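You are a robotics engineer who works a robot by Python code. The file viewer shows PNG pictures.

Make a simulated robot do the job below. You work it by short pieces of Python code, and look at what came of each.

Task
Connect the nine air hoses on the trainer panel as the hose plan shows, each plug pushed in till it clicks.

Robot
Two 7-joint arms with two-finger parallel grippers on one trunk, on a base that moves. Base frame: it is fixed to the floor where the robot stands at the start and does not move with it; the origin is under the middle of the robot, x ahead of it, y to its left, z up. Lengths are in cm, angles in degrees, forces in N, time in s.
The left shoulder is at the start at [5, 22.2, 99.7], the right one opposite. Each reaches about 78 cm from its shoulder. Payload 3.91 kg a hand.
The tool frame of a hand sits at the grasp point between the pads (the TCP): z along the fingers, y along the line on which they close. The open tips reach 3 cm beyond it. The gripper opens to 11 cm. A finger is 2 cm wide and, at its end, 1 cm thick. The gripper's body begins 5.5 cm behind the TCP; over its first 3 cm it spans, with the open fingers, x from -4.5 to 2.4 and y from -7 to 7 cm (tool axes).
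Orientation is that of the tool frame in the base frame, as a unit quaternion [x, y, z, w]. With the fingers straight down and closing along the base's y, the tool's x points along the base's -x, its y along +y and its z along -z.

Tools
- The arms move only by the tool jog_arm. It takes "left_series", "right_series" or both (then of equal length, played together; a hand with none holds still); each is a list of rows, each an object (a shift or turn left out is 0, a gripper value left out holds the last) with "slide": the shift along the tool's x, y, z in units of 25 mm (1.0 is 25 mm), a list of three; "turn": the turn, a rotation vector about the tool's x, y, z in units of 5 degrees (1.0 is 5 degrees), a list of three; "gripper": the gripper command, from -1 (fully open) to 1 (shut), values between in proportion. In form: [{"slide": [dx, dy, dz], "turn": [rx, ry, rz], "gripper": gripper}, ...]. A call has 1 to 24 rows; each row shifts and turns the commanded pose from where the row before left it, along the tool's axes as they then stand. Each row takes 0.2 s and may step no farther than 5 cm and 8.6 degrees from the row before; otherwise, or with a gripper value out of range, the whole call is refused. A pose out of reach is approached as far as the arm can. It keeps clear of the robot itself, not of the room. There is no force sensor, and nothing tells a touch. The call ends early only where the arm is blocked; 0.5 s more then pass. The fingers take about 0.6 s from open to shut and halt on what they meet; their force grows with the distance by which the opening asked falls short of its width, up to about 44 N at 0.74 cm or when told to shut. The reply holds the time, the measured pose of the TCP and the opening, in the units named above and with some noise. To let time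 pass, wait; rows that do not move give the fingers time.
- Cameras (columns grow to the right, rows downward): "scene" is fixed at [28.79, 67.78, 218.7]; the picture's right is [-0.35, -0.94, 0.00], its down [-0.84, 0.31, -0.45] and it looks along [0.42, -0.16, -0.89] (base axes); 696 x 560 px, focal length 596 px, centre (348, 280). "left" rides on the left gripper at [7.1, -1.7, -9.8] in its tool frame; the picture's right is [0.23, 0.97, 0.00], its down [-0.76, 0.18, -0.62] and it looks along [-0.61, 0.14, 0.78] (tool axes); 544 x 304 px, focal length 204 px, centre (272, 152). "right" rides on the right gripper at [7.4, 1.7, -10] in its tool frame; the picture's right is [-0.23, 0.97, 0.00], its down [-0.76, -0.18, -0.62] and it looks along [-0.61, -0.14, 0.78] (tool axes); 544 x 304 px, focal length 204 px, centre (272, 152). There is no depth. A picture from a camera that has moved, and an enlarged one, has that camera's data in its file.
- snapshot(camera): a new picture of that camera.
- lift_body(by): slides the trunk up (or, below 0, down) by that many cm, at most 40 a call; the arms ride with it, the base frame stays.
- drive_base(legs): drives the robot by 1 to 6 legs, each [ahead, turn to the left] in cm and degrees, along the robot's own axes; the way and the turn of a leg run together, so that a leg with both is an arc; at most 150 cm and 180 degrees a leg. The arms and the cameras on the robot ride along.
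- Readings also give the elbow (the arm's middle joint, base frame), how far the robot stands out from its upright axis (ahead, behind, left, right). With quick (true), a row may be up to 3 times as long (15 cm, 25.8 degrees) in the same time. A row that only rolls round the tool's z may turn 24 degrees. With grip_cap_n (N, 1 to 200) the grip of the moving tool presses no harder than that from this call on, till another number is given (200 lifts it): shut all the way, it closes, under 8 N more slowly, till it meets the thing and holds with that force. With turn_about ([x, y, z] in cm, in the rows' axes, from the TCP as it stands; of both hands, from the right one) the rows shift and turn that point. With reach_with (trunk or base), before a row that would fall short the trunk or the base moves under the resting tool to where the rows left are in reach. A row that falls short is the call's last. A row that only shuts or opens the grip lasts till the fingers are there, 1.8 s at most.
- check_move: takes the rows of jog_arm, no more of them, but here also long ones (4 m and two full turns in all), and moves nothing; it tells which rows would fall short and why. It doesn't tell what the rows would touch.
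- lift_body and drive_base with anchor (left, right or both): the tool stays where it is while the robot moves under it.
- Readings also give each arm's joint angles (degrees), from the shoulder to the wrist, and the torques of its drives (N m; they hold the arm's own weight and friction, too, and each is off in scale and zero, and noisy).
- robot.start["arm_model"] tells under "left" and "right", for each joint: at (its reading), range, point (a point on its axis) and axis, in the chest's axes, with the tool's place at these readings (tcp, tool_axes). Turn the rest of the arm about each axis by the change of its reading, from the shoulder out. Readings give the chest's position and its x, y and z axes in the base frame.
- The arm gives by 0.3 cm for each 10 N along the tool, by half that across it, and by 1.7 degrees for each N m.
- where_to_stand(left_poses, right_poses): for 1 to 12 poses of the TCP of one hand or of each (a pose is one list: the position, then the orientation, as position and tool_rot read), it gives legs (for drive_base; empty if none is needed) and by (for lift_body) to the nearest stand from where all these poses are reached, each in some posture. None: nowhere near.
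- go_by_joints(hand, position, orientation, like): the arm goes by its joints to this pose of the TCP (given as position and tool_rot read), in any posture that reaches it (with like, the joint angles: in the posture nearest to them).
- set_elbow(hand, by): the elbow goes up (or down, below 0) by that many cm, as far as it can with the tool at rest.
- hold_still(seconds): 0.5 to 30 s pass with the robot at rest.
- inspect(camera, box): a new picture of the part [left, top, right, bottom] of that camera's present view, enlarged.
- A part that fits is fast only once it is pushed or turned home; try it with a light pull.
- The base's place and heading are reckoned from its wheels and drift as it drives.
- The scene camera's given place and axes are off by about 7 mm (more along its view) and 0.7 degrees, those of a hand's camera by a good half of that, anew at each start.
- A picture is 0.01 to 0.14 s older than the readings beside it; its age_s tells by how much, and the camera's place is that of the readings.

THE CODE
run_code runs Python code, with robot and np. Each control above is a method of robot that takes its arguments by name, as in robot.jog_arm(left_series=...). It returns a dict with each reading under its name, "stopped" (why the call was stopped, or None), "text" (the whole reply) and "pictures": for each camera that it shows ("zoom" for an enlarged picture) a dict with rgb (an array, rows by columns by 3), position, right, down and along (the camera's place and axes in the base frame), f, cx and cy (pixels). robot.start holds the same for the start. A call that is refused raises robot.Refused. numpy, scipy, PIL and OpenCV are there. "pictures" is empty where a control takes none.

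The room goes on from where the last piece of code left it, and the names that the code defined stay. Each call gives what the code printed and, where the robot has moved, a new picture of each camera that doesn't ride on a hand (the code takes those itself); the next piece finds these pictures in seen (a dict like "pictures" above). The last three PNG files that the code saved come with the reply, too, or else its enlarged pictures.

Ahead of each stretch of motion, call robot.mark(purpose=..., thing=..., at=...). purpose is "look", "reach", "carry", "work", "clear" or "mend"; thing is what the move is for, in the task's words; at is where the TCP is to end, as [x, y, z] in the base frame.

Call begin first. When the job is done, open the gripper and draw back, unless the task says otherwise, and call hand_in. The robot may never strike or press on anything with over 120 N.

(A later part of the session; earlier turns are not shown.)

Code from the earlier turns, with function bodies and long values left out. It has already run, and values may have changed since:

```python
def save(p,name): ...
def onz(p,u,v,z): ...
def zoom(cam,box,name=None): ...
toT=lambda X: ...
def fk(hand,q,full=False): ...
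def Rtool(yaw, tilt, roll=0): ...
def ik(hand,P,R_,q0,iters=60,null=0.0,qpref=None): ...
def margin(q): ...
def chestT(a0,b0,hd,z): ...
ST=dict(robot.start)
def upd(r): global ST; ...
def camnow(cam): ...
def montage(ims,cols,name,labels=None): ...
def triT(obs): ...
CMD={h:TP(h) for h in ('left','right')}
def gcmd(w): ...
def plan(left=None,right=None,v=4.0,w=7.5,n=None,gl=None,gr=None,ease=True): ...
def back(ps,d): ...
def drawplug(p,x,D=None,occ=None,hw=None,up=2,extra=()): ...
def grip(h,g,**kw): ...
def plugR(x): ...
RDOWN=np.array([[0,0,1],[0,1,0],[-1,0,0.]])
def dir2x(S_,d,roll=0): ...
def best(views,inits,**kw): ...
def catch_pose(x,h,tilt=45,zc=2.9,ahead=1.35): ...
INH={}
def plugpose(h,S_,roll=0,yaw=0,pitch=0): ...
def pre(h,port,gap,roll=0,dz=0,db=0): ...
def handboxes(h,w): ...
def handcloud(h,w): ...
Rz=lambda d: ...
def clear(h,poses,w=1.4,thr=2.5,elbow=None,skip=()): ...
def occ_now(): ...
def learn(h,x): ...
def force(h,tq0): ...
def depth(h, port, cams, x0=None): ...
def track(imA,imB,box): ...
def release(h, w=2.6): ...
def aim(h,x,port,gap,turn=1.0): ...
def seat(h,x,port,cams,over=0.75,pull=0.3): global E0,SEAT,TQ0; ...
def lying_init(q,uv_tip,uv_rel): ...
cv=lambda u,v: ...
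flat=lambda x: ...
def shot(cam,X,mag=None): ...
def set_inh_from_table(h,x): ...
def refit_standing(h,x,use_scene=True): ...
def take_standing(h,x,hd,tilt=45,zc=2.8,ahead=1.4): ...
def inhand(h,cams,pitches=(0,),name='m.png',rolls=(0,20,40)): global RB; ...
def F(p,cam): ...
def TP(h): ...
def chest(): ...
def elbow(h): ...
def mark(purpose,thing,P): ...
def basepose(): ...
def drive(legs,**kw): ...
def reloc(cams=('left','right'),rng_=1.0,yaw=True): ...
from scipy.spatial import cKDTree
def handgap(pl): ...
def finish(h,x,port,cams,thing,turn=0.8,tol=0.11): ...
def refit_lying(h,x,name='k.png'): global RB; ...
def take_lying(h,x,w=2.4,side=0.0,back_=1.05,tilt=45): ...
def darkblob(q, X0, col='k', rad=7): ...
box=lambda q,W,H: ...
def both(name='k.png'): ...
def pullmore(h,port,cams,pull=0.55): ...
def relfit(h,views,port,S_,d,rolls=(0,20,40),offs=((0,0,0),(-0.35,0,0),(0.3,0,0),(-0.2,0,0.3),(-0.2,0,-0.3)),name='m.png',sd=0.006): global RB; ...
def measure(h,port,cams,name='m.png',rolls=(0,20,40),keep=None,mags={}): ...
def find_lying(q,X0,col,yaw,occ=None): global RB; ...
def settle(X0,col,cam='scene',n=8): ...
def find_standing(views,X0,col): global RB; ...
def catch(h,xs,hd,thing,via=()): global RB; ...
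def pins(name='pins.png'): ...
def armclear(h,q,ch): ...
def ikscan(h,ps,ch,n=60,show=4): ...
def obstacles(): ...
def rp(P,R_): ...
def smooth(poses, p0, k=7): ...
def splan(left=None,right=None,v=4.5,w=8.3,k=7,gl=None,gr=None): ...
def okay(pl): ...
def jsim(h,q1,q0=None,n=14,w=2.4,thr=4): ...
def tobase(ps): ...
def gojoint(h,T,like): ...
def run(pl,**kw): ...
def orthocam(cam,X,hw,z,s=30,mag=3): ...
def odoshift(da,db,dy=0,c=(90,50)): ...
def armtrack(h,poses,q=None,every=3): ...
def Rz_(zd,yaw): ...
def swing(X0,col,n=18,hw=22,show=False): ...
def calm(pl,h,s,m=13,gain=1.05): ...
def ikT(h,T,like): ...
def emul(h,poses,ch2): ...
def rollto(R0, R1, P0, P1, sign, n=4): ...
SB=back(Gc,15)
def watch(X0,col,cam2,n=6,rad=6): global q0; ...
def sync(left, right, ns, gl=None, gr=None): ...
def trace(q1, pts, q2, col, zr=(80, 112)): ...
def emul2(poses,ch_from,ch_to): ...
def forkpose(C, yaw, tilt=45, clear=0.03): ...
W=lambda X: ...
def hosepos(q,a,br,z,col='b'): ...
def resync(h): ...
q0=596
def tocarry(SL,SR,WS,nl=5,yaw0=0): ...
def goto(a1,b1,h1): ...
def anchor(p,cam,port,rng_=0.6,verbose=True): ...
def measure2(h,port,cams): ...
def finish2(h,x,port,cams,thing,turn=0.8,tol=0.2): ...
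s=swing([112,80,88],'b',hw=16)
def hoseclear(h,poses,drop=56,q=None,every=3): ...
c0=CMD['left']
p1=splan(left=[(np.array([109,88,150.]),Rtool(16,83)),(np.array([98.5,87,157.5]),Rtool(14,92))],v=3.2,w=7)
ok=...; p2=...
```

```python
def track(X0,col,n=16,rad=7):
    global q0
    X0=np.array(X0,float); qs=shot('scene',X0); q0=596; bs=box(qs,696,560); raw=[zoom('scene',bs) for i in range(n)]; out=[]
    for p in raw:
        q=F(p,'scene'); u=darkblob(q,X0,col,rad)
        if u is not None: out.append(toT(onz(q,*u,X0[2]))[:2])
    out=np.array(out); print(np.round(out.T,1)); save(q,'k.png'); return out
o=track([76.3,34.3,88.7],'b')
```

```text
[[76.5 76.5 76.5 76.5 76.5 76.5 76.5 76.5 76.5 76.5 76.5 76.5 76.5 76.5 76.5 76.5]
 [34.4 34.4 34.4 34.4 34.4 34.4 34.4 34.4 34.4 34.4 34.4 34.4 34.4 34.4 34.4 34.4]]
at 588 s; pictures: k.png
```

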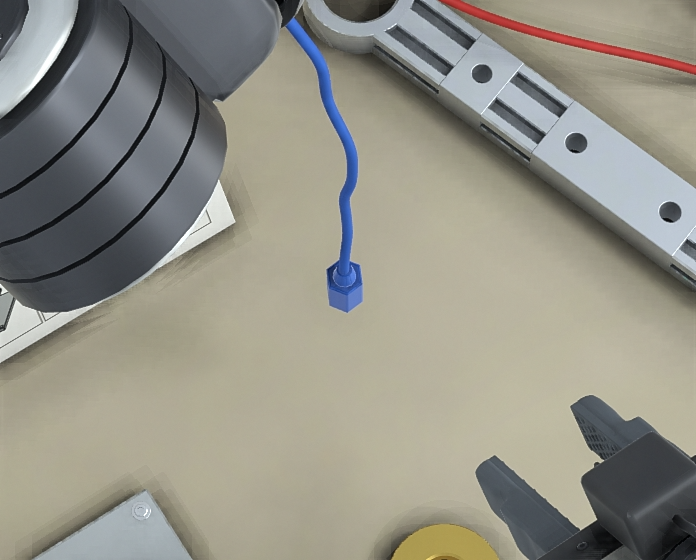

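```python
RB=RDOWN; HD=2; xs=dir2x(np.array([76.4,34.35,87.4]),np.array([0,0,-1.]),0); Gc=catch_pose(xs,HD,45,2.8,1.5)
pl=plan(right=[back(Gc,5)],v=2.5,gr=gcmd(4.0)); mark('reach','second plug of the blue air hose',Gc[0]); r=run(pl)
def fithang(h,xs,col):
    global RB
    RB=RDOWN; occ=occ_now(); X0=xs[:3]+[0,0,1.3]; qr=shot(h,X0); qs=shot('scene',X0); u=darkblob(qr,X0,col,4); v=darkblob(qs,X0,col,4); C=triT([(qr,*u),(qs,*v)]); print(C)
    ini=[]
    for dd in ((0,0),(.1,0),(-.1,0),(0,.08),(0,-.08)):
        d=np.array([dd[0],dd[1],-1.]); d/=np.linalg.norm(d); ini+=[dir2x(C[0]+d*1.35,d,r_) for r_ in (0,30)]
    x=best([(qr,occ)],ini,prior=lambda x:plugR(x)[:2,0]/0.08,rs=(14,10,6,4,3,2))
    x2=best([(qr,occ),(qs,occ)],[x+[0,0,0,0,0,r_] for r_ in (0,20,40)],rs=(6,4,3,2))
    montage([drawplug(qr,x,None,occ),drawplug(qs,x,None,occ),drawplug(qr,x2,None,occ),drawplug(qs,x2,None,occ)],4,'k.png'); return x,x2
o=track([76.3,34.3,88.7],'b',n=10); x1,x2=fithang('right',xs,'b')
```

```text
right err [-0.03  0.26 -0.22] [-0.09  0.01 -0.04] open 3.96 q [ 104.   19. -119.  111. -136.   37. -105.] elb [ 38.  18. 121.]
[[76.7 76.7 76.7 76.7 76.7 76.7 76.7 76.7 76.7 76.7]
 [34.7 34.7 34.7 34.7 34.7 34.7 34.7 34.7 34.7 34.7]]
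(array([76.49, 34.89, 89.47]), [array([-3. ,  1.3]), array([-1.4,  1.1])])
best [76.61 34.9  88.1  -2.17  2.37 -3.09] d [ 0.04 -0.04 -1.  ] scores [np.float64(30.5), np.float64(30.5), np.float64(30.5), np.float64(30.3), np.float64(30.3), np.float64(30.3), np.float64(30.2), np.float64(30.0), np.float64(28.4), np.float64(26.8)]
best [76.53 34.91 88.15 -2.13  3.91  1.07] d [ 0.07 -0.04 -1.  ] scores [np.float64(23.0), np.float64(22.7), np.float64(21.7)]
at 590 s; pictures: scene, k.png
```

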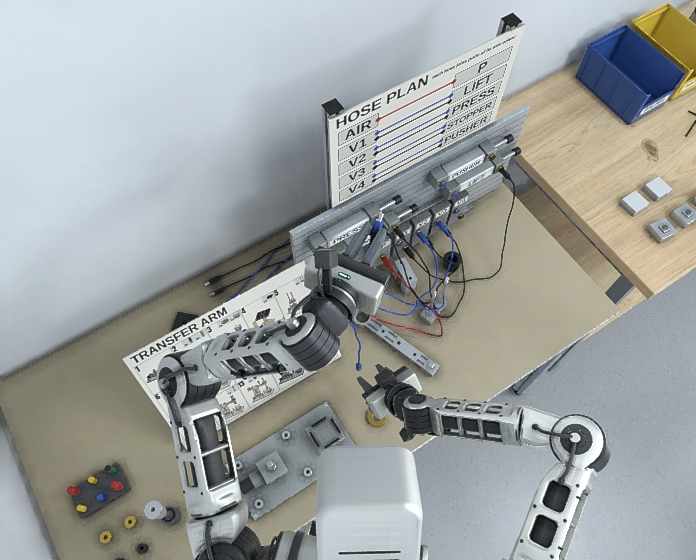

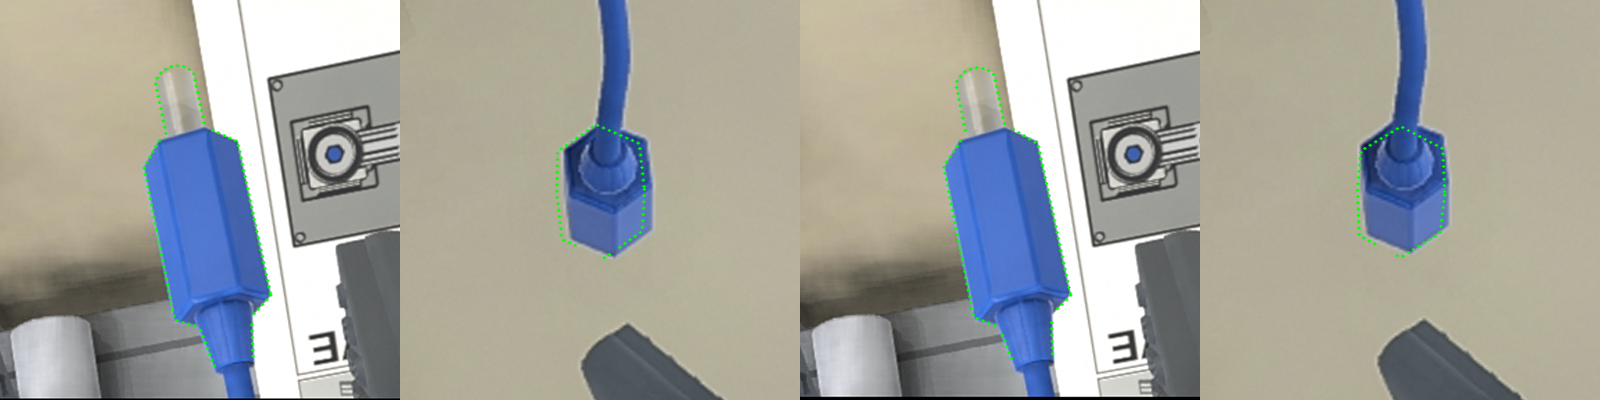

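```python
RB=RDOWN; xs=dir2x(np.array([76.5,34.72,88.2]),np.array([0.035,-0.035,-1.]),0); Gc=catch_pose(xs,HD,45,2.75,1.5)
r=run(plan(right=[back(Gc,2),Gc],v=1.8,gr=[gcmd(3.4)]*3+[gcmd(2.3)]*9))
x1,x2=fithang('right',xs,'b'); P,R_=TP('right'); s_=R_.T@(x1[:3]-P); d_=R_.T@plugR(x1)[:,0]; print(s_,d_,'ahead',(s_[0]+s_[2])*.7071,'below',(s_[2]-s_[0])*.7071)
if 3.15<(s_[0]+s_[2])*.7071<3.8 and 1.45<(s_[2]-s_[0])*.7071<2.3:
    grip('right',1.0); INH['right']=(s_*[1,0,1],np.array([.7071,0,.7071]))
```

```text
right err [ 0.21  0.08 -0.09] [-0.01 -0.02  0.06] open 2.27 q [  97.   13. -118.  102. -142.   37. -104.] elb [ 40.  19. 118.]
(array([76.77, 34.7 , 89.39]), [array([-7.3,  2.6]), array([-3.7,  2.4])])
best [76.72 34.9  88.06 -2.1   1.57 -2.52] d [ 0.03 -0.04 -1.  ] scores [np.float64(28.4), np.float64(28.4), np.float64(28.4), np.float64(27.6), np.float64(10.7), np.float64(8.4), np.float64(8.3), np.float64(8.1), np.float64(8.1), np.float64(7.9)]
best [76.53 34.91 88.13 -2.02  1.6  52.22] d [ 0.03 -0.04 -1.  ] scores [np.float64(22.1), np.float64(20.0), np.float64(18.4)]
[1.09 0.1  3.85] [ 0.71 -0.    0.7 ] ahead 3.4902333429723273 below 1.9524152642333505
right opening 1.34
at 592 s; pictures: scene, k.png
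```

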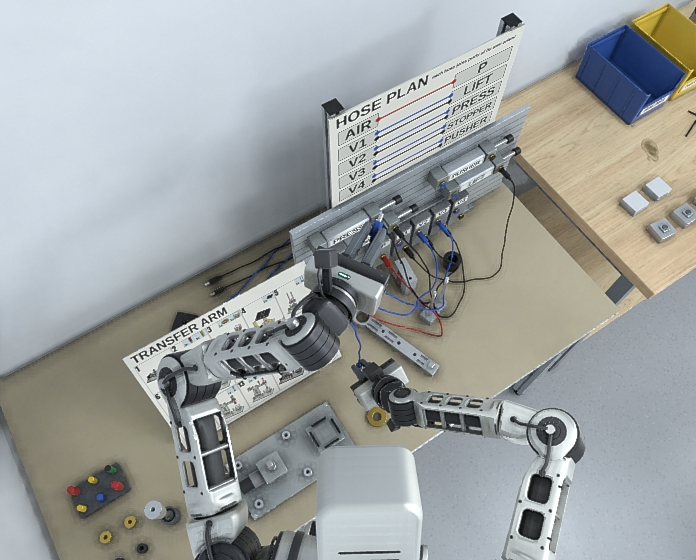

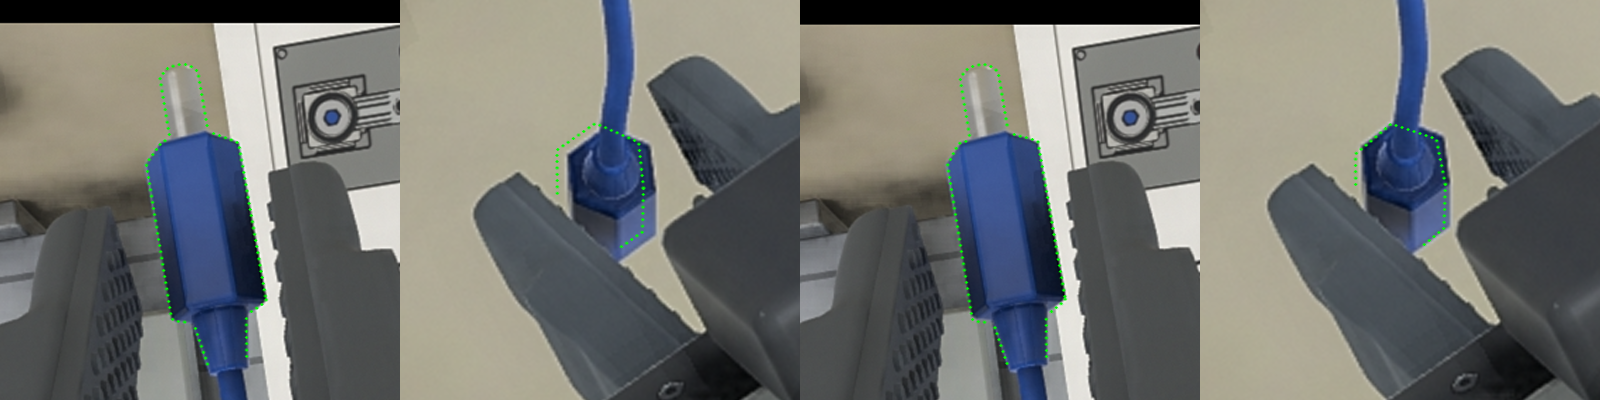

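```python
RB=np.eye(3)
for ro in (20,30,38,46):
    print('roll',ro); clear('left',[pre('left','V1b',1.2,ro),pre('left','V1b',-1.29,ro)],1.4,3.5)
for ro in (0,15): print('LIFT roll',ro); clear('right',[pre('right','LIFTb',1.2,ro),pre('right','LIFTb',-1.29,ro)],1.4,3.5)
for st in ((34.4,0,0),(34.4,-8,0),(34.4,-6,12),(34.4,-12,-10)):
    print(st); o=ikscan('left',pre('left','V1b',0,36),chestT(*st,115),n=40,show=0); o=[t for t in o if t[0][5]<0]; o.sort(key=lambda t:-min(margin(t[0])/5,t[1]))
    for t in o[:2]: print('  L',np.round(t[0]),'m',round(margin(t[0])),t[1:])
    o=ikscan('right',pre('right','LIFTb',0,10),chestT(*st,115),n=30,show=1)
```

```text
roll 20
left clear: {'finger-block': (2.32, 1), 'finger-ports': (0.52, 1), 'finger-plugV1k': (2.69, 1), 'finger-plugP': (2.81, 1), 'finger-plugV2b': (2.45, 1), 'body-pin1': (2.82, 0), 'body-pin2': (-0.22, 0), 'wrist-pin2': (1.94, 0), 'finger-panel': (1.52, 1), 'body-plugSTOPk': (2.28, 1)}
roll 30
left clear: {'finger-block': (2.06, 1), 'finger-ports': (0.52, 1), 'finger-plugV1k': (2.58, 1), 'finger-plugV2b': (1.98, 1), 'body-pin2': (-0.24, 0), 'wrist-pin2': (2.16, 0), 'finger-panel': (1.52, 1), 'finger-plugP': (3.0, 1), 'body-plugSTOPk': (2.5, 1)}
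roll 38
left clear: {'finger-block': (1.84, 1), 'finger-ports': (0.52, 1), 'finger-plugV1k': (2.56, 1), 'finger-plugV2b': (1.67, 1), 'body-pin2': (-0.26, 0), 'wrist-pin2': (2.44, 0), 'finger-panel': (1.52, 1), 'finger-plugP': (3.2, 1), 'body-plugSTOPk': (3.26, 1)}
roll 46
left clear: {'finger-block': (1.65, 1), 'finger-ports': (0.52, 1), 'finger-plugV1k': (2.59, 1), 'finger-plugV2b': (1.42, 1), 'body-pin2': (0.22, 0), 'wrist-pin2': (2.96, 0), 'finger-panel': (1.52, 1), 'finger-plugP': (3.42, 1)}
LIFT roll 0
right clear: {'finger-ports': (0.5, 1), 'finger-panel': (1.51, 1)}
LIFT roll 15
right clear: {'finger-ports': (0.5, 1), 'finger-panel': (1.51, 1)}
(34.4, 0, 0)
  L [  47.    2.  -53.   80.  -16.  -96. -152.] m 19 (4.1, 'pin2', array([62., 22., 96.]))
  L [  51.    5.  -59.   80.  -11.  -97. -148.] m 18 (4.0, 'pin2', array([63., 23., 97.]))
   [  80.   29.  -79.   97.   43.  -73. -106.] m 42 (15.4, 'panel', array([ 66., -35., 111.]))
(34.4, -8, 0)
  L [  92.   21. -116.   91.   37.  -83. -109.] m 31 (5.7, 'pin2', array([ 68.,  23., 115.]))
  L [  87.   23. -109.   91.   33.  -86. -114.] m 29 (5.6, 'pin2', array([ 68.,  24., 113.]))
   [ 90.  16. -91.  88.  47. -70. -95.] m 39 (15.4, 'panel', array([ 69., -36., 115.]))
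(34.4, -6, 12)
  L [  75.    4.  -93.   74.   21.  -85. -129.] m 27 (5.4, 'pin2', array([ 63.,  23., 107.]))
  L [  54.   -1.  -62.   74.   -7.  -88. -152.] m 20 (4.9, 'pin2', array([59., 20., 98.]))
   [ 89.  37. -89. 104.  45. -76. -91.] m 39 (15.4, 'panel', array([ 72., -37., 114.]))
(34.4, -12, -10)
  L [  90.   44. -114.  104.   30.  -86. -110.] m 29 (5.6, 'pin2', array([ 69.,  24., 114.]))
  L [  90.   44. -113.  104.   30.  -87. -110.] m 28 (5.6, 'pin2', array([ 69.,  24., 114.]))
   [  89.   -6.  -90.   69. -131.   66.   78.] m 17 (15.4, 'panel', array([ 65., -35., 115.]))
at 592 s; pictures: none, as the robot has not moved
```

```python
O=obstacles(); C=handcloud('left',1.4); C2=handcloud('left',2.2)
def gaps(h,ps,C,keys):
    X={k:v@ps[1].T+ps[0] for k,v in C.items()}; A_=np.vstack(list(X.values())); return {k:round(float(O[k](A_).min()),1) for k in keys}
keys=['pin1','pin2','block','plugV2b','plugV3b','plugV1k','plugP','plugSTOPk','plugV2k','bush']
for ro in (-50,-35,0,10,30,46,54,62,70):
    print(ro,[gaps('left',pre('left','V1b',g,ro),C,['pin1','pin2']) for g in (1.2,0.4,-1.29)],gaps('left',pre('left','V1b',-1.29,ro),C2,keys[2:]))
print(handboxes('left',1.4))
```

```text
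-50 [{'pin1': 0.3, 'pin2': 3.1}, {'pin1': 0.8, 'pin2': 3.5}, {'pin1': 2.0, 'pin2': 4.6}] {'block': 1.2, 'plugV2b': 3.4, 'plugV3b': 9.3, 'plugV1k': 3.2, 'plugP': 1.2, 'plugSTOPk': 2.3, 'plugV2k': 7.8, 'bush': 11.3}
-35 [{'pin1': 0.1, 'pin2': 2.2}, {'pin1': 0.6, 'pin2': 2.6}, {'pin1': 1.8, 'pin2': 3.5}] {'block': 1.5, 'plugV2b': 3.1, 'plugV3b': 9.1, 'plugV1k': 3.6, 'plugP': 1.9, 'plugSTOPk': 2.5, 'plugV2k': 7.3, 'bush': 10.9}
0 [{'pin1': 0.9, 'pin2': -0.1}, {'pin1': 1.3, 'pin2': 0.1}, {'pin1': 2.4, 'pin2': 1.2}] {'block': 2.5, 'plugV2b': 3.0, 'plugV3b': 8.6, 'plugV1k': 3.1, 'plugP': 2.3, 'plugSTOPk': 2.7, 'plugV2k': 6.6, 'bush': 10.0}
10 [{'pin1': 1.9, 'pin2': -0.1}, {'pin1': 2.2, 'pin2': 0.1}, {'pin1': 3.2, 'pin2': 1.1}] {'block': 2.5, 'plugV2b': 2.5, 'plugV3b': 8.2, 'plugV1k': 2.7, 'plugP': 2.4, 'plugSTOPk': 2.5, 'plugV2k': 6.6, 'bush': 9.6}
30 [{'pin1': 3.7, 'pin2': -0.2}, {'pin1': 4.0, 'pin2': 0.1}, {'pin1': 4.9, 'pin2': 1.1}] {'block': 2.1, 'plugV2b': 1.6, 'plugV3b': 5.4, 'plugV1k': 2.3, 'plugP': 2.9, 'plugSTOPk': 2.5, 'plugV2k': 6.2, 'bush': 7.4}
46 [{'pin1': 4.7, 'pin2': 0.2}, {'pin1': 5.2, 'pin2': 0.7}, {'pin1': 6.2, 'pin2': 1.7}] {'block': 1.5, 'plugV2b': 1.1, 'plugV3b': 3.5, 'plugV1k': 2.2, 'plugP': 3.4, 'plugSTOPk': 4.3, 'plugV2k': 5.5, 'bush': 5.5}
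54 [{'pin1': 5.2, 'pin2': 0.7}, {'pin1': 5.6, 'pin2': 1.2}, {'pin1': 6.7, 'pin2': 2.3}] {'block': 1.3, 'plugV2b': 0.9, 'plugV3b': 3.2, 'plugV1k': 2.3, 'plugP': 3.6, 'plugSTOPk': 5.2, 'plugV2k': 5.0, 'bush': 4.7}
62 [{'pin1': 5.6, 'pin2': 1.1}, {'pin1': 6.0, 'pin2': 1.7}, {'pin1': 7.1, 'pin2': 2.8}] {'block': 1.1, 'plugV2b': 1.0, 'plugV3b': 3.5, 'plugV1k': 2.3, 'plugP': 3.8, 'plugSTOPk': 5.5, 'plugV2k': 4.0, 'bush': 4.0}
70 [{'pin1': 6.0, 'pin2': 1.5}, {'pin1': 6.4, 'pin2': 2.0}, {'pin1': 7.5, 'pin2': 3.2}] {'block': 1.1, 'plugV2b': 1.3, 'plugV3b': 4.0, 'plugV1k': 2.0, 'plugP': 3.8, 'plugSTOPk': 5.9, 'plugV2k': 3.0, 'bush': 3.2}
[((-1, 1), (0.7, 1.7), (0.5, 3.23)), ((-1, 1), (-1.7, -0.7), (0.5, 3.23)), ((-1.1, 1.1), (0.7, 2.5), (-5.5, 0.5)), ((-1.1, 1.1), (-2.5, -0.7), (-5.5, 0.5)), ((-2.4, 2.4), (-5.6, 5.6), (-11, -5.5)), ((-6, -2.4), (-2, 2), (-11.5, -7.5))]
at 592 s; pictures: none, as the robot has not moved
```

```python
C=handcloud('right',1.4); C2=handcloud('right',2.2); keys=['pin1','pin2','block','plugV2b','plugV3b','plugV1k','plugV2k','bush','panel','table']
for ro in (54,62,70,78):
    print(ro,[gaps('right',pre('right','V1b',g,ro),C,['pin2'])['pin2'] for g in (1.2,0.4,-1.29)],gaps('right',pre('right','V1b',-1.29,ro),C2,keys[2:]))
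for st in ((34.4,0,0),(34.4,-5,-5),(34.4,-3,8)):
    print(st); o=ikscan('left',pre('left','LIFTb',0,0),chestT(*st,115),n=40,show=0); o=[t for t in o if t[0][5]<0]; o.sort(key=lambda t:-min(margin(t[0])/5,t[1]))
    for t in o[:2]: print('  L',np.round(t[0]),'m',round(margin(t[0])),t[1:])
    o=ikscan('right',pre('right','V1b',0,66),chestT(*st,115),n=40,show=0); o=[t for t in o if t[0][5]>0]; o.sort(key=lambda t:-min(margin(t[0])/5,t[1]))
    for t in o[:2]: print('  R',np.round(t[0]),'m',round(margin(t[0])),t[1:])
```

```text
54 [0.6, 1.1, 2.1] {'block': 1.1, 'plugV2b': 1.0, 'plugV3b': 3.3, 'plugV1k': 2.3, 'plugV2k': 4.9, 'bush': 4.6, 'panel': 1.5, 'table': 8.0}
62 [1.0, 1.5, 2.6] {'block': 1.0, 'plugV2b': 1.2, 'plugV3b': 3.5, 'plugV1k': 2.2, 'plugV2k': 3.8, 'bush': 4.0, 'panel': 1.5, 'table': 7.3}
70 [1.3, 1.9, 3.0] {'block': 1.0, 'plugV2b': 1.4, 'plugV3b': 2.4, 'plugV1k': 1.9, 'plugV2k': 2.9, 'bush': 3.2, 'panel': 1.5, 'table': 6.4}
78 [1.6, 2.2, 3.3] {'block': 1.1, 'plugV2b': 1.6, 'plugV3b': 2.0, 'plugV1k': 1.5, 'plugV2k': 2.3, 'bush': 2.2, 'panel': 1.5, 'table': 5.7}
(34.4, 0, 0)
  L [  92.    0.  -92.   74.   48.  -77. -100.] m 23 (15.5, 'ports', array([ 69.,  20., 116.]))
  L [  83.   -0.  -80.   74.   38.  -84. -107.] m 23 (14.2, 'pin1', array([ 69.,  20., 112.]))
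  R [  26.   -7.  -25.   81. -150.   38.   48.] m 14 (4.8, 'table', array([ 54., -18.,  89.]))
  R [  27.   -5.  -28.   81. -150.   37.   52.] m 14 (4.8, 'table', array([ 55., -19.,  90.]))
(34.4, -5, -5)
  L [ 100.   16. -103.   89.   54.  -74.  -92.] m 39 (15.5, 'ports', array([ 71.,  20., 120.]))
  L [ 107.   14. -113.   89.   60.  -67.  -88.] m 34 (15.5, 'ports', array([ 70.,  19., 123.]))
  R [  34.  -13.  -37.   68. -154.   30.   58.] m 10 (7.1, 'table', array([ 55., -21.,  92.]))
  R [  40.   -7.  -49.   68. -157.   26.   75.] m 7 (7.8, 'pin2', array([ 58., -24.,  93.]))
(34.4, -3, 8)
  L [  90.   -5.  -91.   70.   48.  -74. -106.] m 18 (15.5, 'ports', array([ 66.,  19., 115.]))
  L [  97.   -6.  -99.   70.   56.  -69. -102.] m 17 (15.5, 'ports', array([ 66.,  19., 118.]))
  R [  21.  -12.  -13.   87. -157.   41.   43.] m 7 (4.2, 'table', array([ 53., -16.,  89.]))
  R [  23.   -4.  -22.   87. -158.   38.   56.] m 6 (3.6, 'table', array([ 55., -20.,  88.]))
at 592 s; pictures: none, as the robot has not moved
```

```python
for st in ((34.4,6,0),(34.4,10,-10),(34.4,2,-8)):
    print(st); o=ikscan('right',pre('right','V1b',0,64),chestT(*st,115),n=90,show=0); o=[t for t in o if t[0][6]>-20 and t[0][0]>0]; o.sort(key=lambda t:t[3][2])
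    for t in o[::max(1,len(o)//7)]: print('  R',np.round(t[0]),'m',round(margin(t[0])),t[1:])
    o=ikscan('left',pre('left','LIFTb',0,0),chestT(*st,115),n=30,show=0); o=[t for t in o if t[0][5]<0]; o.sort(key=lambda t:-min(margin(t[0])/5,t[1]))
    for t in o[:1]: print('  L',np.round(t[0]),'m',round(margin(t[0])),t[1:])
```

```text
(34.4, 6, 0)
  R [  23.   -4.  -16.   88. -144.   46.   38.] m 19 (4.4, 'table', array([ 53., -13.,  88.]))
  R [  23.   -3.  -18.   88. -144.   45.   40.] m 20 (4.4, 'table', array([ 53., -14.,  89.]))
  R [  21.  -23.    4.   88. -151.   56.   17.] m 0 (6.6, 'table', array([51., -5., 90.]))
  R [  53.   27.  -72.   88. -163.   21.  114.] m 1 (7.6, 'pin2', array([ 62., -28.,  99.]))
  R [  74.   28. -103.   88.  164.   21.  170.] m 0 (7.7, 'pin2', array([ 66., -28., 107.]))
  R [  80.   26. -111.   88.  -23.  -23.    4.] m 36 (7.6, 'pin2', array([ 66., -28., 110.]))
  R [  89.   22. -125.   88.  -32.  -27.   24.] m 22 (7.6, 'pin2', array([ 68., -26., 113.]))
  R [  94.   18. -133.   88.  -35.  -31.   36.] m 14 (7.6, 'pin2', array([ 68., -24., 116.]))
  L [  90.  -12.  -89.   59.   46.  -77. -104.] m 11 (15.5, 'ports', array([ 68.,  20., 115.]))
(34.4, 10, -10)
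  R [  30.   -4.  -24.   79. -134.   44.   34.] m 19 (6.3, 'table', array([ 52., -12.,  90.]))
  R [  32.    0.  -31.   79. -132.   40.   39.] m 23 (6.5, 'table', array([ 53., -15.,  91.]))
  R [  25.  -23.   -1.   79. -145.   57.   14.] m 0 (7.6, 'pin2', array([51., -4., 91.]))
  R [  39.    9.  -45.   79. -129.   31.   52.] m 32 (7.6, 'pin2', array([ 54., -19.,  93.]))
  R [  52.   17.  -68.   79. -132.   19.   76.] m 32 (7.6, 'pin2', array([ 57., -24.,  98.]))
  R [  67.   20.  -90.   79. -164.   10.  127.] m 0 (7.6, 'pin2', array([ 60., -26., 104.]))
  R [  75.   19. -103.   79.  161.   10.  172.] m 0 (7.7, 'pin2', array([ 61., -25., 107.]))
  R [  78.   19. -107.   79.  -30.  -12.    7.] m 40 (7.6, 'pin2', array([ 62., -25., 108.]))
  R [  85.   15. -120.   79.  -46.  -17.   33.] m 27 (7.6, 'pin2', array([ 63., -24., 112.]))
  L [ 92.  -6. -93.  63.  48. -81. -97.] m 17 (15.5, 'ports', array([ 71.,  21., 116.]))
(34.4, 2, -8)
  R [  33.   -7.  -35.   74. -145.   36.   49.] m 16 (6.5, 'table', array([ 54., -18.,  91.]))
  R [  28.  -16.  -23.   74. -147.   41.   36.] m 7 (6.7, 'table', array([ 52., -14.,  91.]))
  R [  26.  -23.  -13.   74. -150.   45.   26.] m 0 (7.6, 'table', array([ 51., -11.,  91.]))
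  R [  26.  -23.  -13.   74. -150.   45.   26.] m 0 (7.6, 'table', array([ 51., -11.,  91.]))
  R [  39.   -0.  -46.   74. -145.   30.   63.] m 19 (7.6, 'table', array([ 56., -22.,  93.]))
  R [  44.    4.  -57.   74. -147.   26.   76.] m 17 (7.6, 'pin2', array([ 58., -24.,  94.]))
  R [  55.    9.  -73.   74. -156.   20.  102.] m 8 (7.6, 'pin2', array([ 60., -27.,  98.]))
  R [  76.    9. -106.   74.  -14.  -18.   -7.] m 32 (7.6, 'pin2', array([ 64., -28., 107.]))
  R [  78.    8. -109.   74.  -18.  -19.    0.] m 31 (7.6, 'pin2', array([ 65., -27., 108.]))
  R [  86.    5. -122.   74.  -29.  -22.   23.] m 25 (7.6, 'pin2', array([ 66., -26., 112.]))
  L [ 89.   8. -89.  80.  45. -84. -98.] m 31 (15.2, 'pin1', array([ 72.,  21., 115.]))
at 592 s; pictures: none, as the robot has not moved
```

```python
WS=chestT(34.4,8,-10,chest()[0][2]); SL=plugpose('left',[83,21,121]); SR=plugpose('right',[82,0,120],15)
pl=tocarry(SL,SR,WS); ok=okay(pl); print(ok); armtrack('left',pl['left'][0],every=6); armtrack('right',pl['right'][0],every=6); handgap(pl)
```

```text
[ 79.47  47.87 123.19] [ 66.45  30.72 121.89]
rows 32 max [(np.float64(2.0), np.float64(3.6)), (np.float64(2.1), np.float64(8.2))]
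True
   0 [ 113.   28.  -55.   94.   51.  -83. -133.] 0.0 (22.2, 'tall', array([ 80.,  67., 127.]))
   6 [ 112.   33.  -58.   95.   54.  -79. -134.] 0.0 (20.7, 'sheet', array([ 81.,  69., 125.]))
   12 [ 105.   37.  -58.   97.   55.  -77. -137.] 0.0 (17.7, 'sheet', array([ 83.,  70., 122.]))
   18 [ 103.   41.  -58.  103.   55.  -85. -132.] 0.0 (16.5, 'sheet', array([ 83.,  72., 121.]))
   24 [ 103.   45.  -57.  109.   55.  -96. -126.] 0.0 (16.0, 'sheet', array([ 83.,  74., 121.]))
   30 [ 104.   46.  -57.  120.   71. -114. -110.] 0.0 (16.3, 'sheet', array([ 83.,  75., 121.]))
   31 [ 104.   46.  -57.  121.   74. -115. -108.] 0.0 (16.4, 'sheet', array([ 83.,  75., 121.]))
   0 [  93.   16. -112.  103. -140.   41. -111.] 0.0 (14.5, 'plate', array([ 39.,  18., 116.]))
   6 [  90.   26.  -87.  113. -124.   61. -103.] 0.0 (25.3, 'plate', array([ 35.,  16., 115.]))
   12 [  97.   28.  -78.  116. -113.   69.  -56.] 0.0 (32.7, 'plate', array([ 33.,  16., 118.]))
   18 [ 101.   28.  -77.  117. -109.   73.   -9.] 0.0 (35.2, 'plate', array([ 33.,  16., 120.]))
   24 [ 106.   26.  -75.  115. -103.   75.   36.] 0.0 (38.4, 'plate', array([ 34.,  17., 123.]))
   30 [ 113.   27.  -76.  110. -103.   82.   79.] 0.0 (41.7, 'plate', array([ 33.,  17., 126.]))
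   31 [ 114.   27.  -76.  109. -102.   83.   82.] 0.0 (41.7, 'plate', array([ 32.,  18., 126.]))
hand gap [31.3, 30.1, 29.0, 27.6, 26.1, 24.4, 22.5, 21.0, 20.0, 18.8, 17.7, 17.0, 16.5, 16.1, 15.5, 15.1, 13.9, 12.5, 11.4, 10.6, 9.9, 9.6, 9.2, 9.3, 10.0, 11.0, 12.1, 11.2, 10.5, 10.7, 11.2, 11.2]
at 592 s; pictures: scene
```

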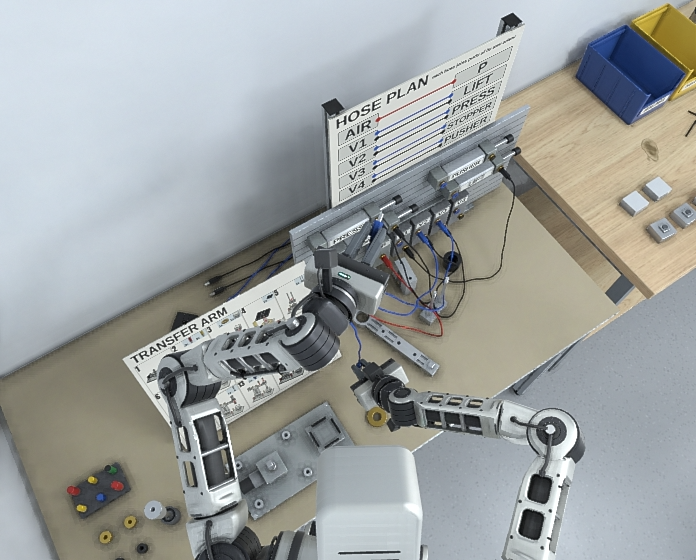

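```python
SL=plugpose('left',[85,21,122],0,0,15)
pl=tocarry(SL,SR,WS); ok=okay(pl); print(ok); armtrack('left',pl['left'][0],every=40)
if ok:
    mark('carry','blue air hose',emul('left',[SR],WS)[0][0]); r=run(pl); zoom('scene',[150,230,440,463],'a.png')
    iL=inhand('left',['left','right'],name='m0.png',rolls=(0,30),pitches=(0,4,-4)); iR=inhand('right',['right','left'],name='m.png',pitches=(0,4,-4),rolls=(0,30))
```

```text
[ 80.74  46.99 123.21] [ 66.45  30.72 121.89]
rows 32 max [(np.float64(1.8), np.float64(1.7)), (np.float64(2.1), np.float64(8.2))]
True
   0 [ 113.   28.  -55.   94.   51.  -83. -133.] 0.0 (22.2, 'tall', array([ 80.,  67., 127.]))
   31 [ 100.   49.  -58.  129.   57. -109. -108.] 0.0 (15.0, 'sheet', array([ 84.,  76., 120.]))
left err [ 0.09  0.01 -0.01] [0.25 0.16 0.29] open 1.33 q [ 106.   51.  -65.  128.   60. -106. -106.] elb [ 86.  75. 121.]
right err [-0.03  0.09 -0.12] [ 0.14 -0.25 -0.17] open 1.33 q [ 118.   28.  -81.  109. -100.   78.   83.] elb [ 32.  18. 128.]
best [ 83.9   44.81 121.85   0.61  -1.23  -0.9 ] d [ 0.79 -0.55  0.27] scores [np.float64(24.4), np.float64(24.4), np.float64(22.6), np.float64(20.8), np.float64(20.7), np.float64(19.3)]
in tool [0.73 0.08 3.93] [0.72 0.01 0.69] tilt 43.77041528784267
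best [ 69.69  29.38 120.01  -1.23  -1.21  -4.22] d [ 0.83 -0.56  0.03] scores [np.float64(23.5), np.float64(23.5), np.float64(23.1), np.float64(17.9), np.float64(17.1), np.float64(16.8)]
in tool [ 1.15 -0.2   3.81] [ 0.72 -0.02  0.69] tilt 43.79109674216445
at 599 s; pictures: scene, a.png, m0.png, m.png
```

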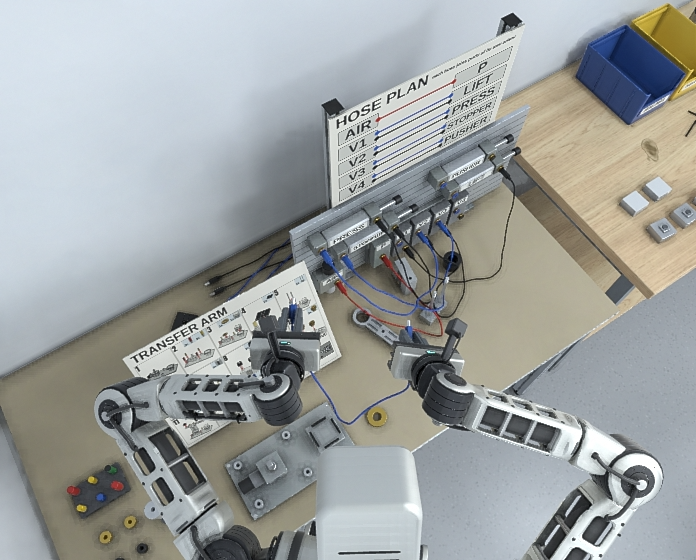

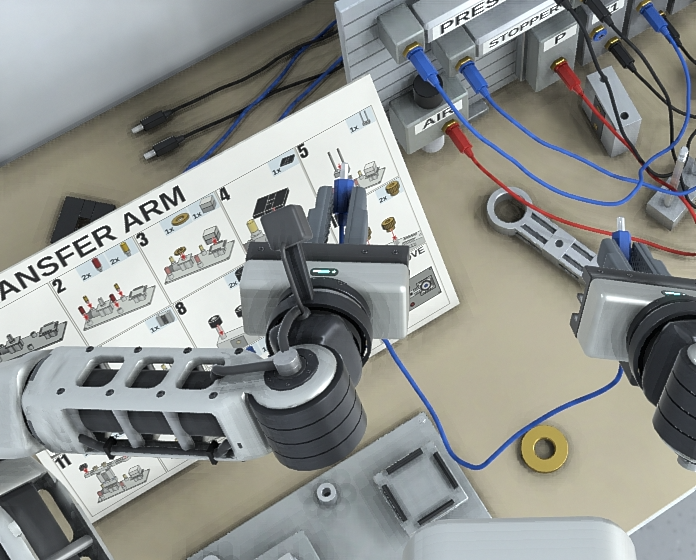

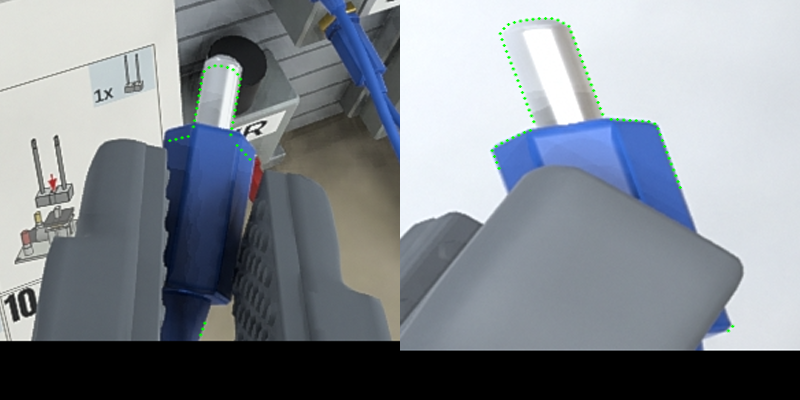

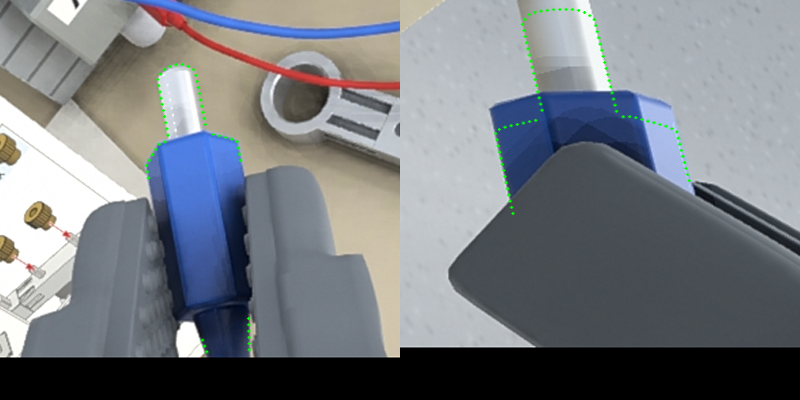

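```python
t=np.radians(44.2); INH['left']=(np.array([0.88,0,4.0]),np.array([np.cos(t),0,np.sin(t)])); INH['right']=(np.array([1.12,0,3.85]),np.array([np.cos(t),0,np.sin(t)]))
mark('carry','blue air hose',SL[0]); r=drive(goto(34.4,8,-10)); print(r['stopped']); reloc(rng_=1.6); reloc(); print(basepose()[0],TP('left')[0],TP('right')[0]); both()
RB=np.eye(3); RO=66; PRr=pre('right','V1b',1.0,RO)
p1=splan(left=[plugpose('left',[93,16,121],0,0,10)],right=[plugpose('right',[93.5,-2,120],22)],v=2.2,k=5)
c0=dict(CMD); CMD['left']=p1['left'][0][-1]; CMD['right']=p1['right'][0][-1]
p2=plan(right=[plugpose('right',[94,0,108],40),plugpose('right',[94.4,3.5,98],58),plugpose('right',[94.8,7,93],RO),PRr],left=[plugpose('left',[92,14,117],0,0,5)],v=2.4,w=5); CMD.update(c0)
al={h:(p1[h][0]+p2[h][0],None) for h in p1}; print(len(p1['left'][0]),len(p2['left'][0]),okay(al)); clear('right',al['right'][0],1.4,2.5); clear('left',al['left'][0],1.4,3); handgap(al); armtrack('right',al['right'][0])
```

```text
base [34.15  8.06] -10.6 out [47.8, 29.3, 51.0, 40.3]
None
reloc [('l', 'V4b'), ('l', 'PUSHb'), ('l', 'PUSHk'), ('l', 'LIFTb'), ('r', 'V1b'), ('r', 'V4b'), ('r', 'V4k'), ('r', 'PUSHb'), ('r', 'LIFTb')] [ 0.32 -0.2 ] 0.21 [-0.04  0.03 -0.04  0.04 -0.03  0.05] rms 0.22
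reloc [('l', 'V4b'), ('l', 'PUSHb'), ('l', 'PUSHk'), ('l', 'LIFTb'), ('r', 'V1b'), ('r', 'V4b'), ('r', 'V4k'), ('r', 'PUSHb'), ('r', 'LIFTb')] [-0.  0.] 0.0 [-0.04  0.03 -0.03  0.04 -0.03  0.05] rms 0.2
[34.46  7.62  0.  ] [ 81.29  20.59 123.26] [ 78.59  -0.89 121.71]
10 15 True
right clear: {'finger-plugV2b': (2.28, 22), 'finger-block': (1.36, 24), 'body-pin2': (1.43, 24)}
left clear: {}
hand gap [11.2, 11.0, 10.8, 10.5, 10.1, 9.7, 9.5, 9.2, 9.1, 9.0, 8.9, 8.8, 9.0, 9.5, 10.4, 11.5, 12.5, 13.7, 15.1, 16.3, 17.0, 17.6, 18.4, 19.2, 19.6]
   0 [ 117.   27.  -80.  109. -101.   79.   82.] 0.0 (33.4, 'plan', array([ 57., -31., 127.]))
   3 [ 113.   26.  -78.  102. -103.   77.   77.] 0.0 (29.9, 'plan', array([ 58., -31., 126.]))
   6 [ 109.   24.  -78.   90. -103.   72.   69.] 0.0 (24.5, 'plan', array([ 60., -30., 124.]))
   9 [ 108.   22.  -78.   84. -102.   70.   65.] 0.0 (22.1, 'plan', array([ 60., -29., 124.]))
   12 [  99.   26.  -77.   91. -108.   61.   73.] 0.0 (21.9, 'plan', array([ 60., -31., 119.]))
   15 [  83.   28.  -73.   96. -118.   52.   79.] 0.0 (18.6, 'panel', array([ 60., -32., 112.]))
   18 [  65.   25.  -65.   95. -128.   42.   80.] 0.0 (16.2, 'ports', array([ 59., -31., 104.]))
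   21 [  50.   18.  -57.   89. -132.   32.   73.] 0.0 (11.9, 'table', array([ 56., -27.,  97.]))
   24 [  42.   10.  -54.   80. -132.   26.   63.] 0.0 (8.2, 'pin2', array([ 55., -23.,  94.]))
at 608 s; pictures: scene, k.png
```

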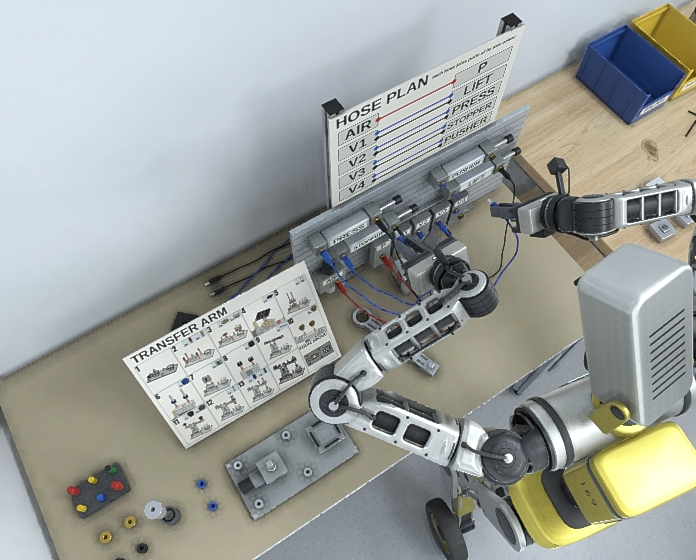

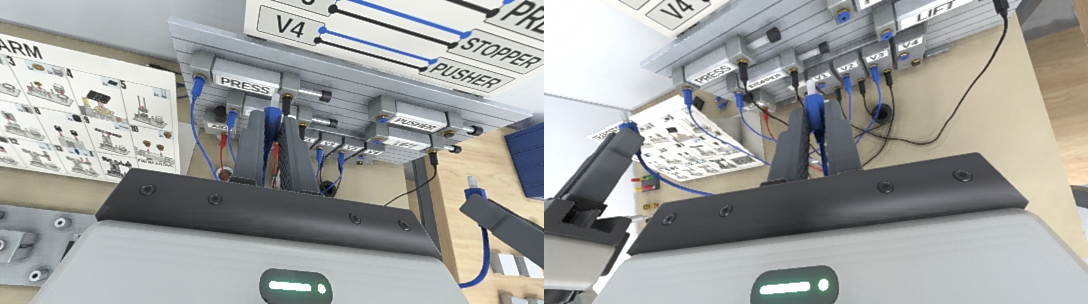

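```python
mark('carry','blue air hose',PRr[0]); r=run(p1)
p2=plan(right=[plugpose('right',[94,0,108],40),plugpose('right',[94.4,3.5,98],58),plugpose('right',[94.9,7,93],RO)],left=[plugpose('left',[92,14,117],0,0,5)],v=2.4,w=5)
if not r['bad'] and okay(p2): r=run(p2)
both(); zoom('scene',[370,190,515,332],'a.png')
```

```text
left err [ 0.07 -0.15 -0.02] [ 0.11 -0.22 -0.02] open 1.33 q [ 104.   39.  -69.  107.   55. -100. -113.] elb [ 71.  40. 121.]
right err [ 0.08 -0.04  0.01] [ 0.03 -0.16 -0.08] open 1.33 q [ 110.   23.  -81.   84. -100.   68.   66.] elb [ 57. -30. 125.]
left err [ 0.14 -0.09  0.06] [-0.1  -0.01  0.2 ] open 1.33 q [ 101.   37.  -71.  108.   57. -101. -109.] elb [ 71.  39. 120.]
right err [-0.02 -0.13  0.03] [0.1  0.18 0.07] open 1.33 q [  61.   21.  -78.   85. -141.   17.   98.] elb [ 56. -29. 101.]
at 614 s; pictures: scene, k.png, a.png
```

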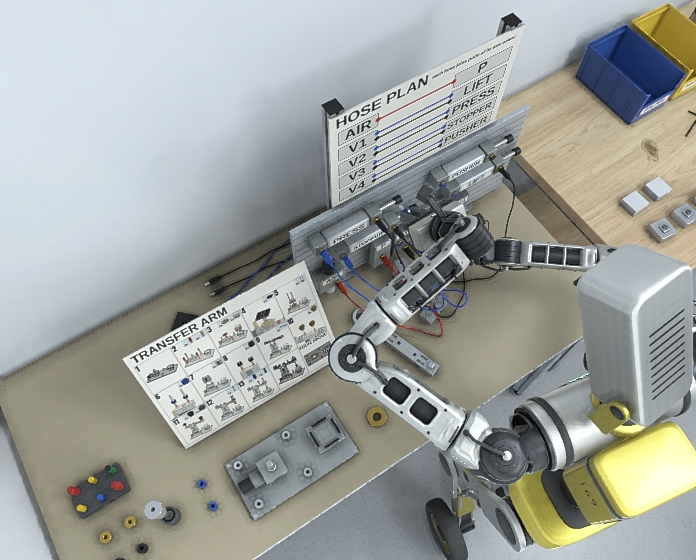

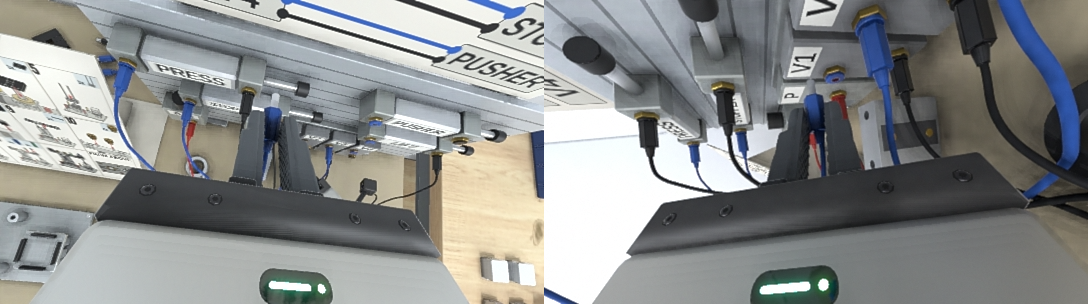

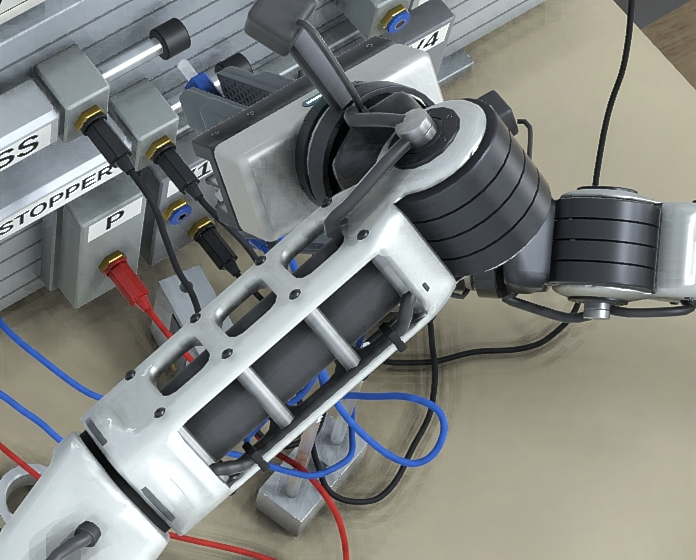

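```python
pl=plan(right=[PRr],n=4)
if okay(pl):
    r=run(pl); x,views=measure2('right','V1b',['right','scene']); both(); zoom('scene',[370,220,515,337],'a.png')
```

```text
right err [-0.02 -0.05  0.16] [0.1  0.18 0.07] open 1.33 q [  56.   17.  -76.   80. -144.   15.   97.] elb [ 56. -27.  99.]
  right ring 69 0.385 shift [ 0.08 -0.05 -0.03]
  scene ring 45 0.38 shift [0.01 0.   0.  ]
best [95.24  8.66 90.17  0.59  0.35  0.87] d [1.   0.01 0.01] scores [np.float64(30.4), np.float64(28.5)]
tip-port [-0.77 -0.06  0.05] in tool [1.29 0.11 4.04] [ 0.71 -0.01  0.7 ]
best [95.24  8.66 90.17  0.59  0.35  0.87] d [1.   0.01 0.01] scores [np.float64(30.4), np.float64(28.3), np.float64(27.1)]
tip-port [-0.77 -0.06  0.05] in tool [1.29 0.11 4.04] [ 0.71 -0.01  0.7 ]
at 616 s; pictures: scene, m.png, k.png, a.png
```

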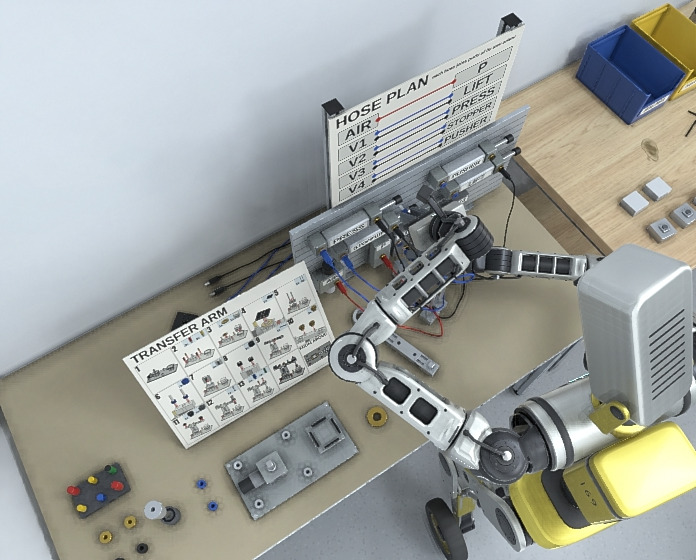

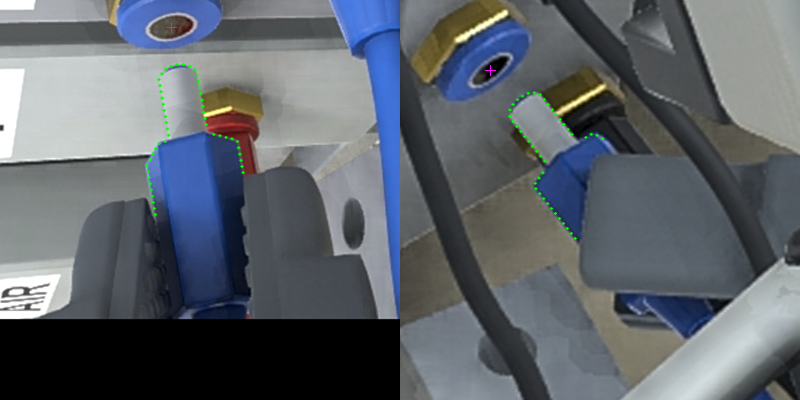

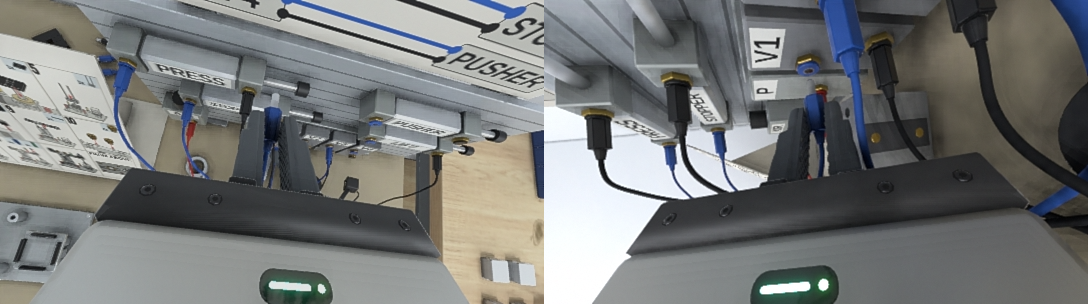

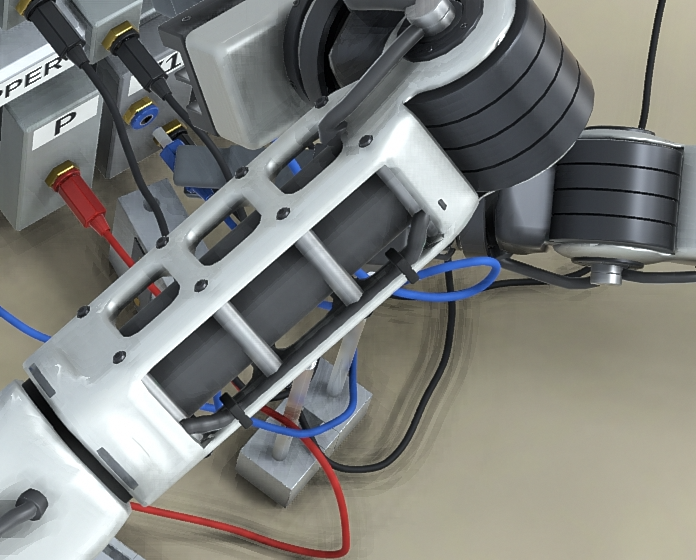

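```python
mark('work','blue hose into V1',CMD['right'][0]+[2.06,0,0]); learn('right',x); ok=seat('right',x,'V1b',['right','scene']); print('latched',ok)
```

```text
right err [-0.69 -0.06 -0.06] [0.13 0.38 0.63] open 1.33 q [  62.   15.  -83.   72. -136.   10.   95.] elb [ 57. -26. 101.]
push lag [-0.67 -0.01 -0.22] F [12.78 -0.47  0.62]
right err [0.47 0.02 0.02] [-0.17 -0.23 -0.31] open 1.33 q [  60.   15.  -80.   74. -142.   12.   97.] elb [ 57. -26. 101.]
pull lag [ 0.49  0.08 -0.14] F [-3.82  0.32 -0.48]
latched True
at 619 s; pictures: scene, m.png
```

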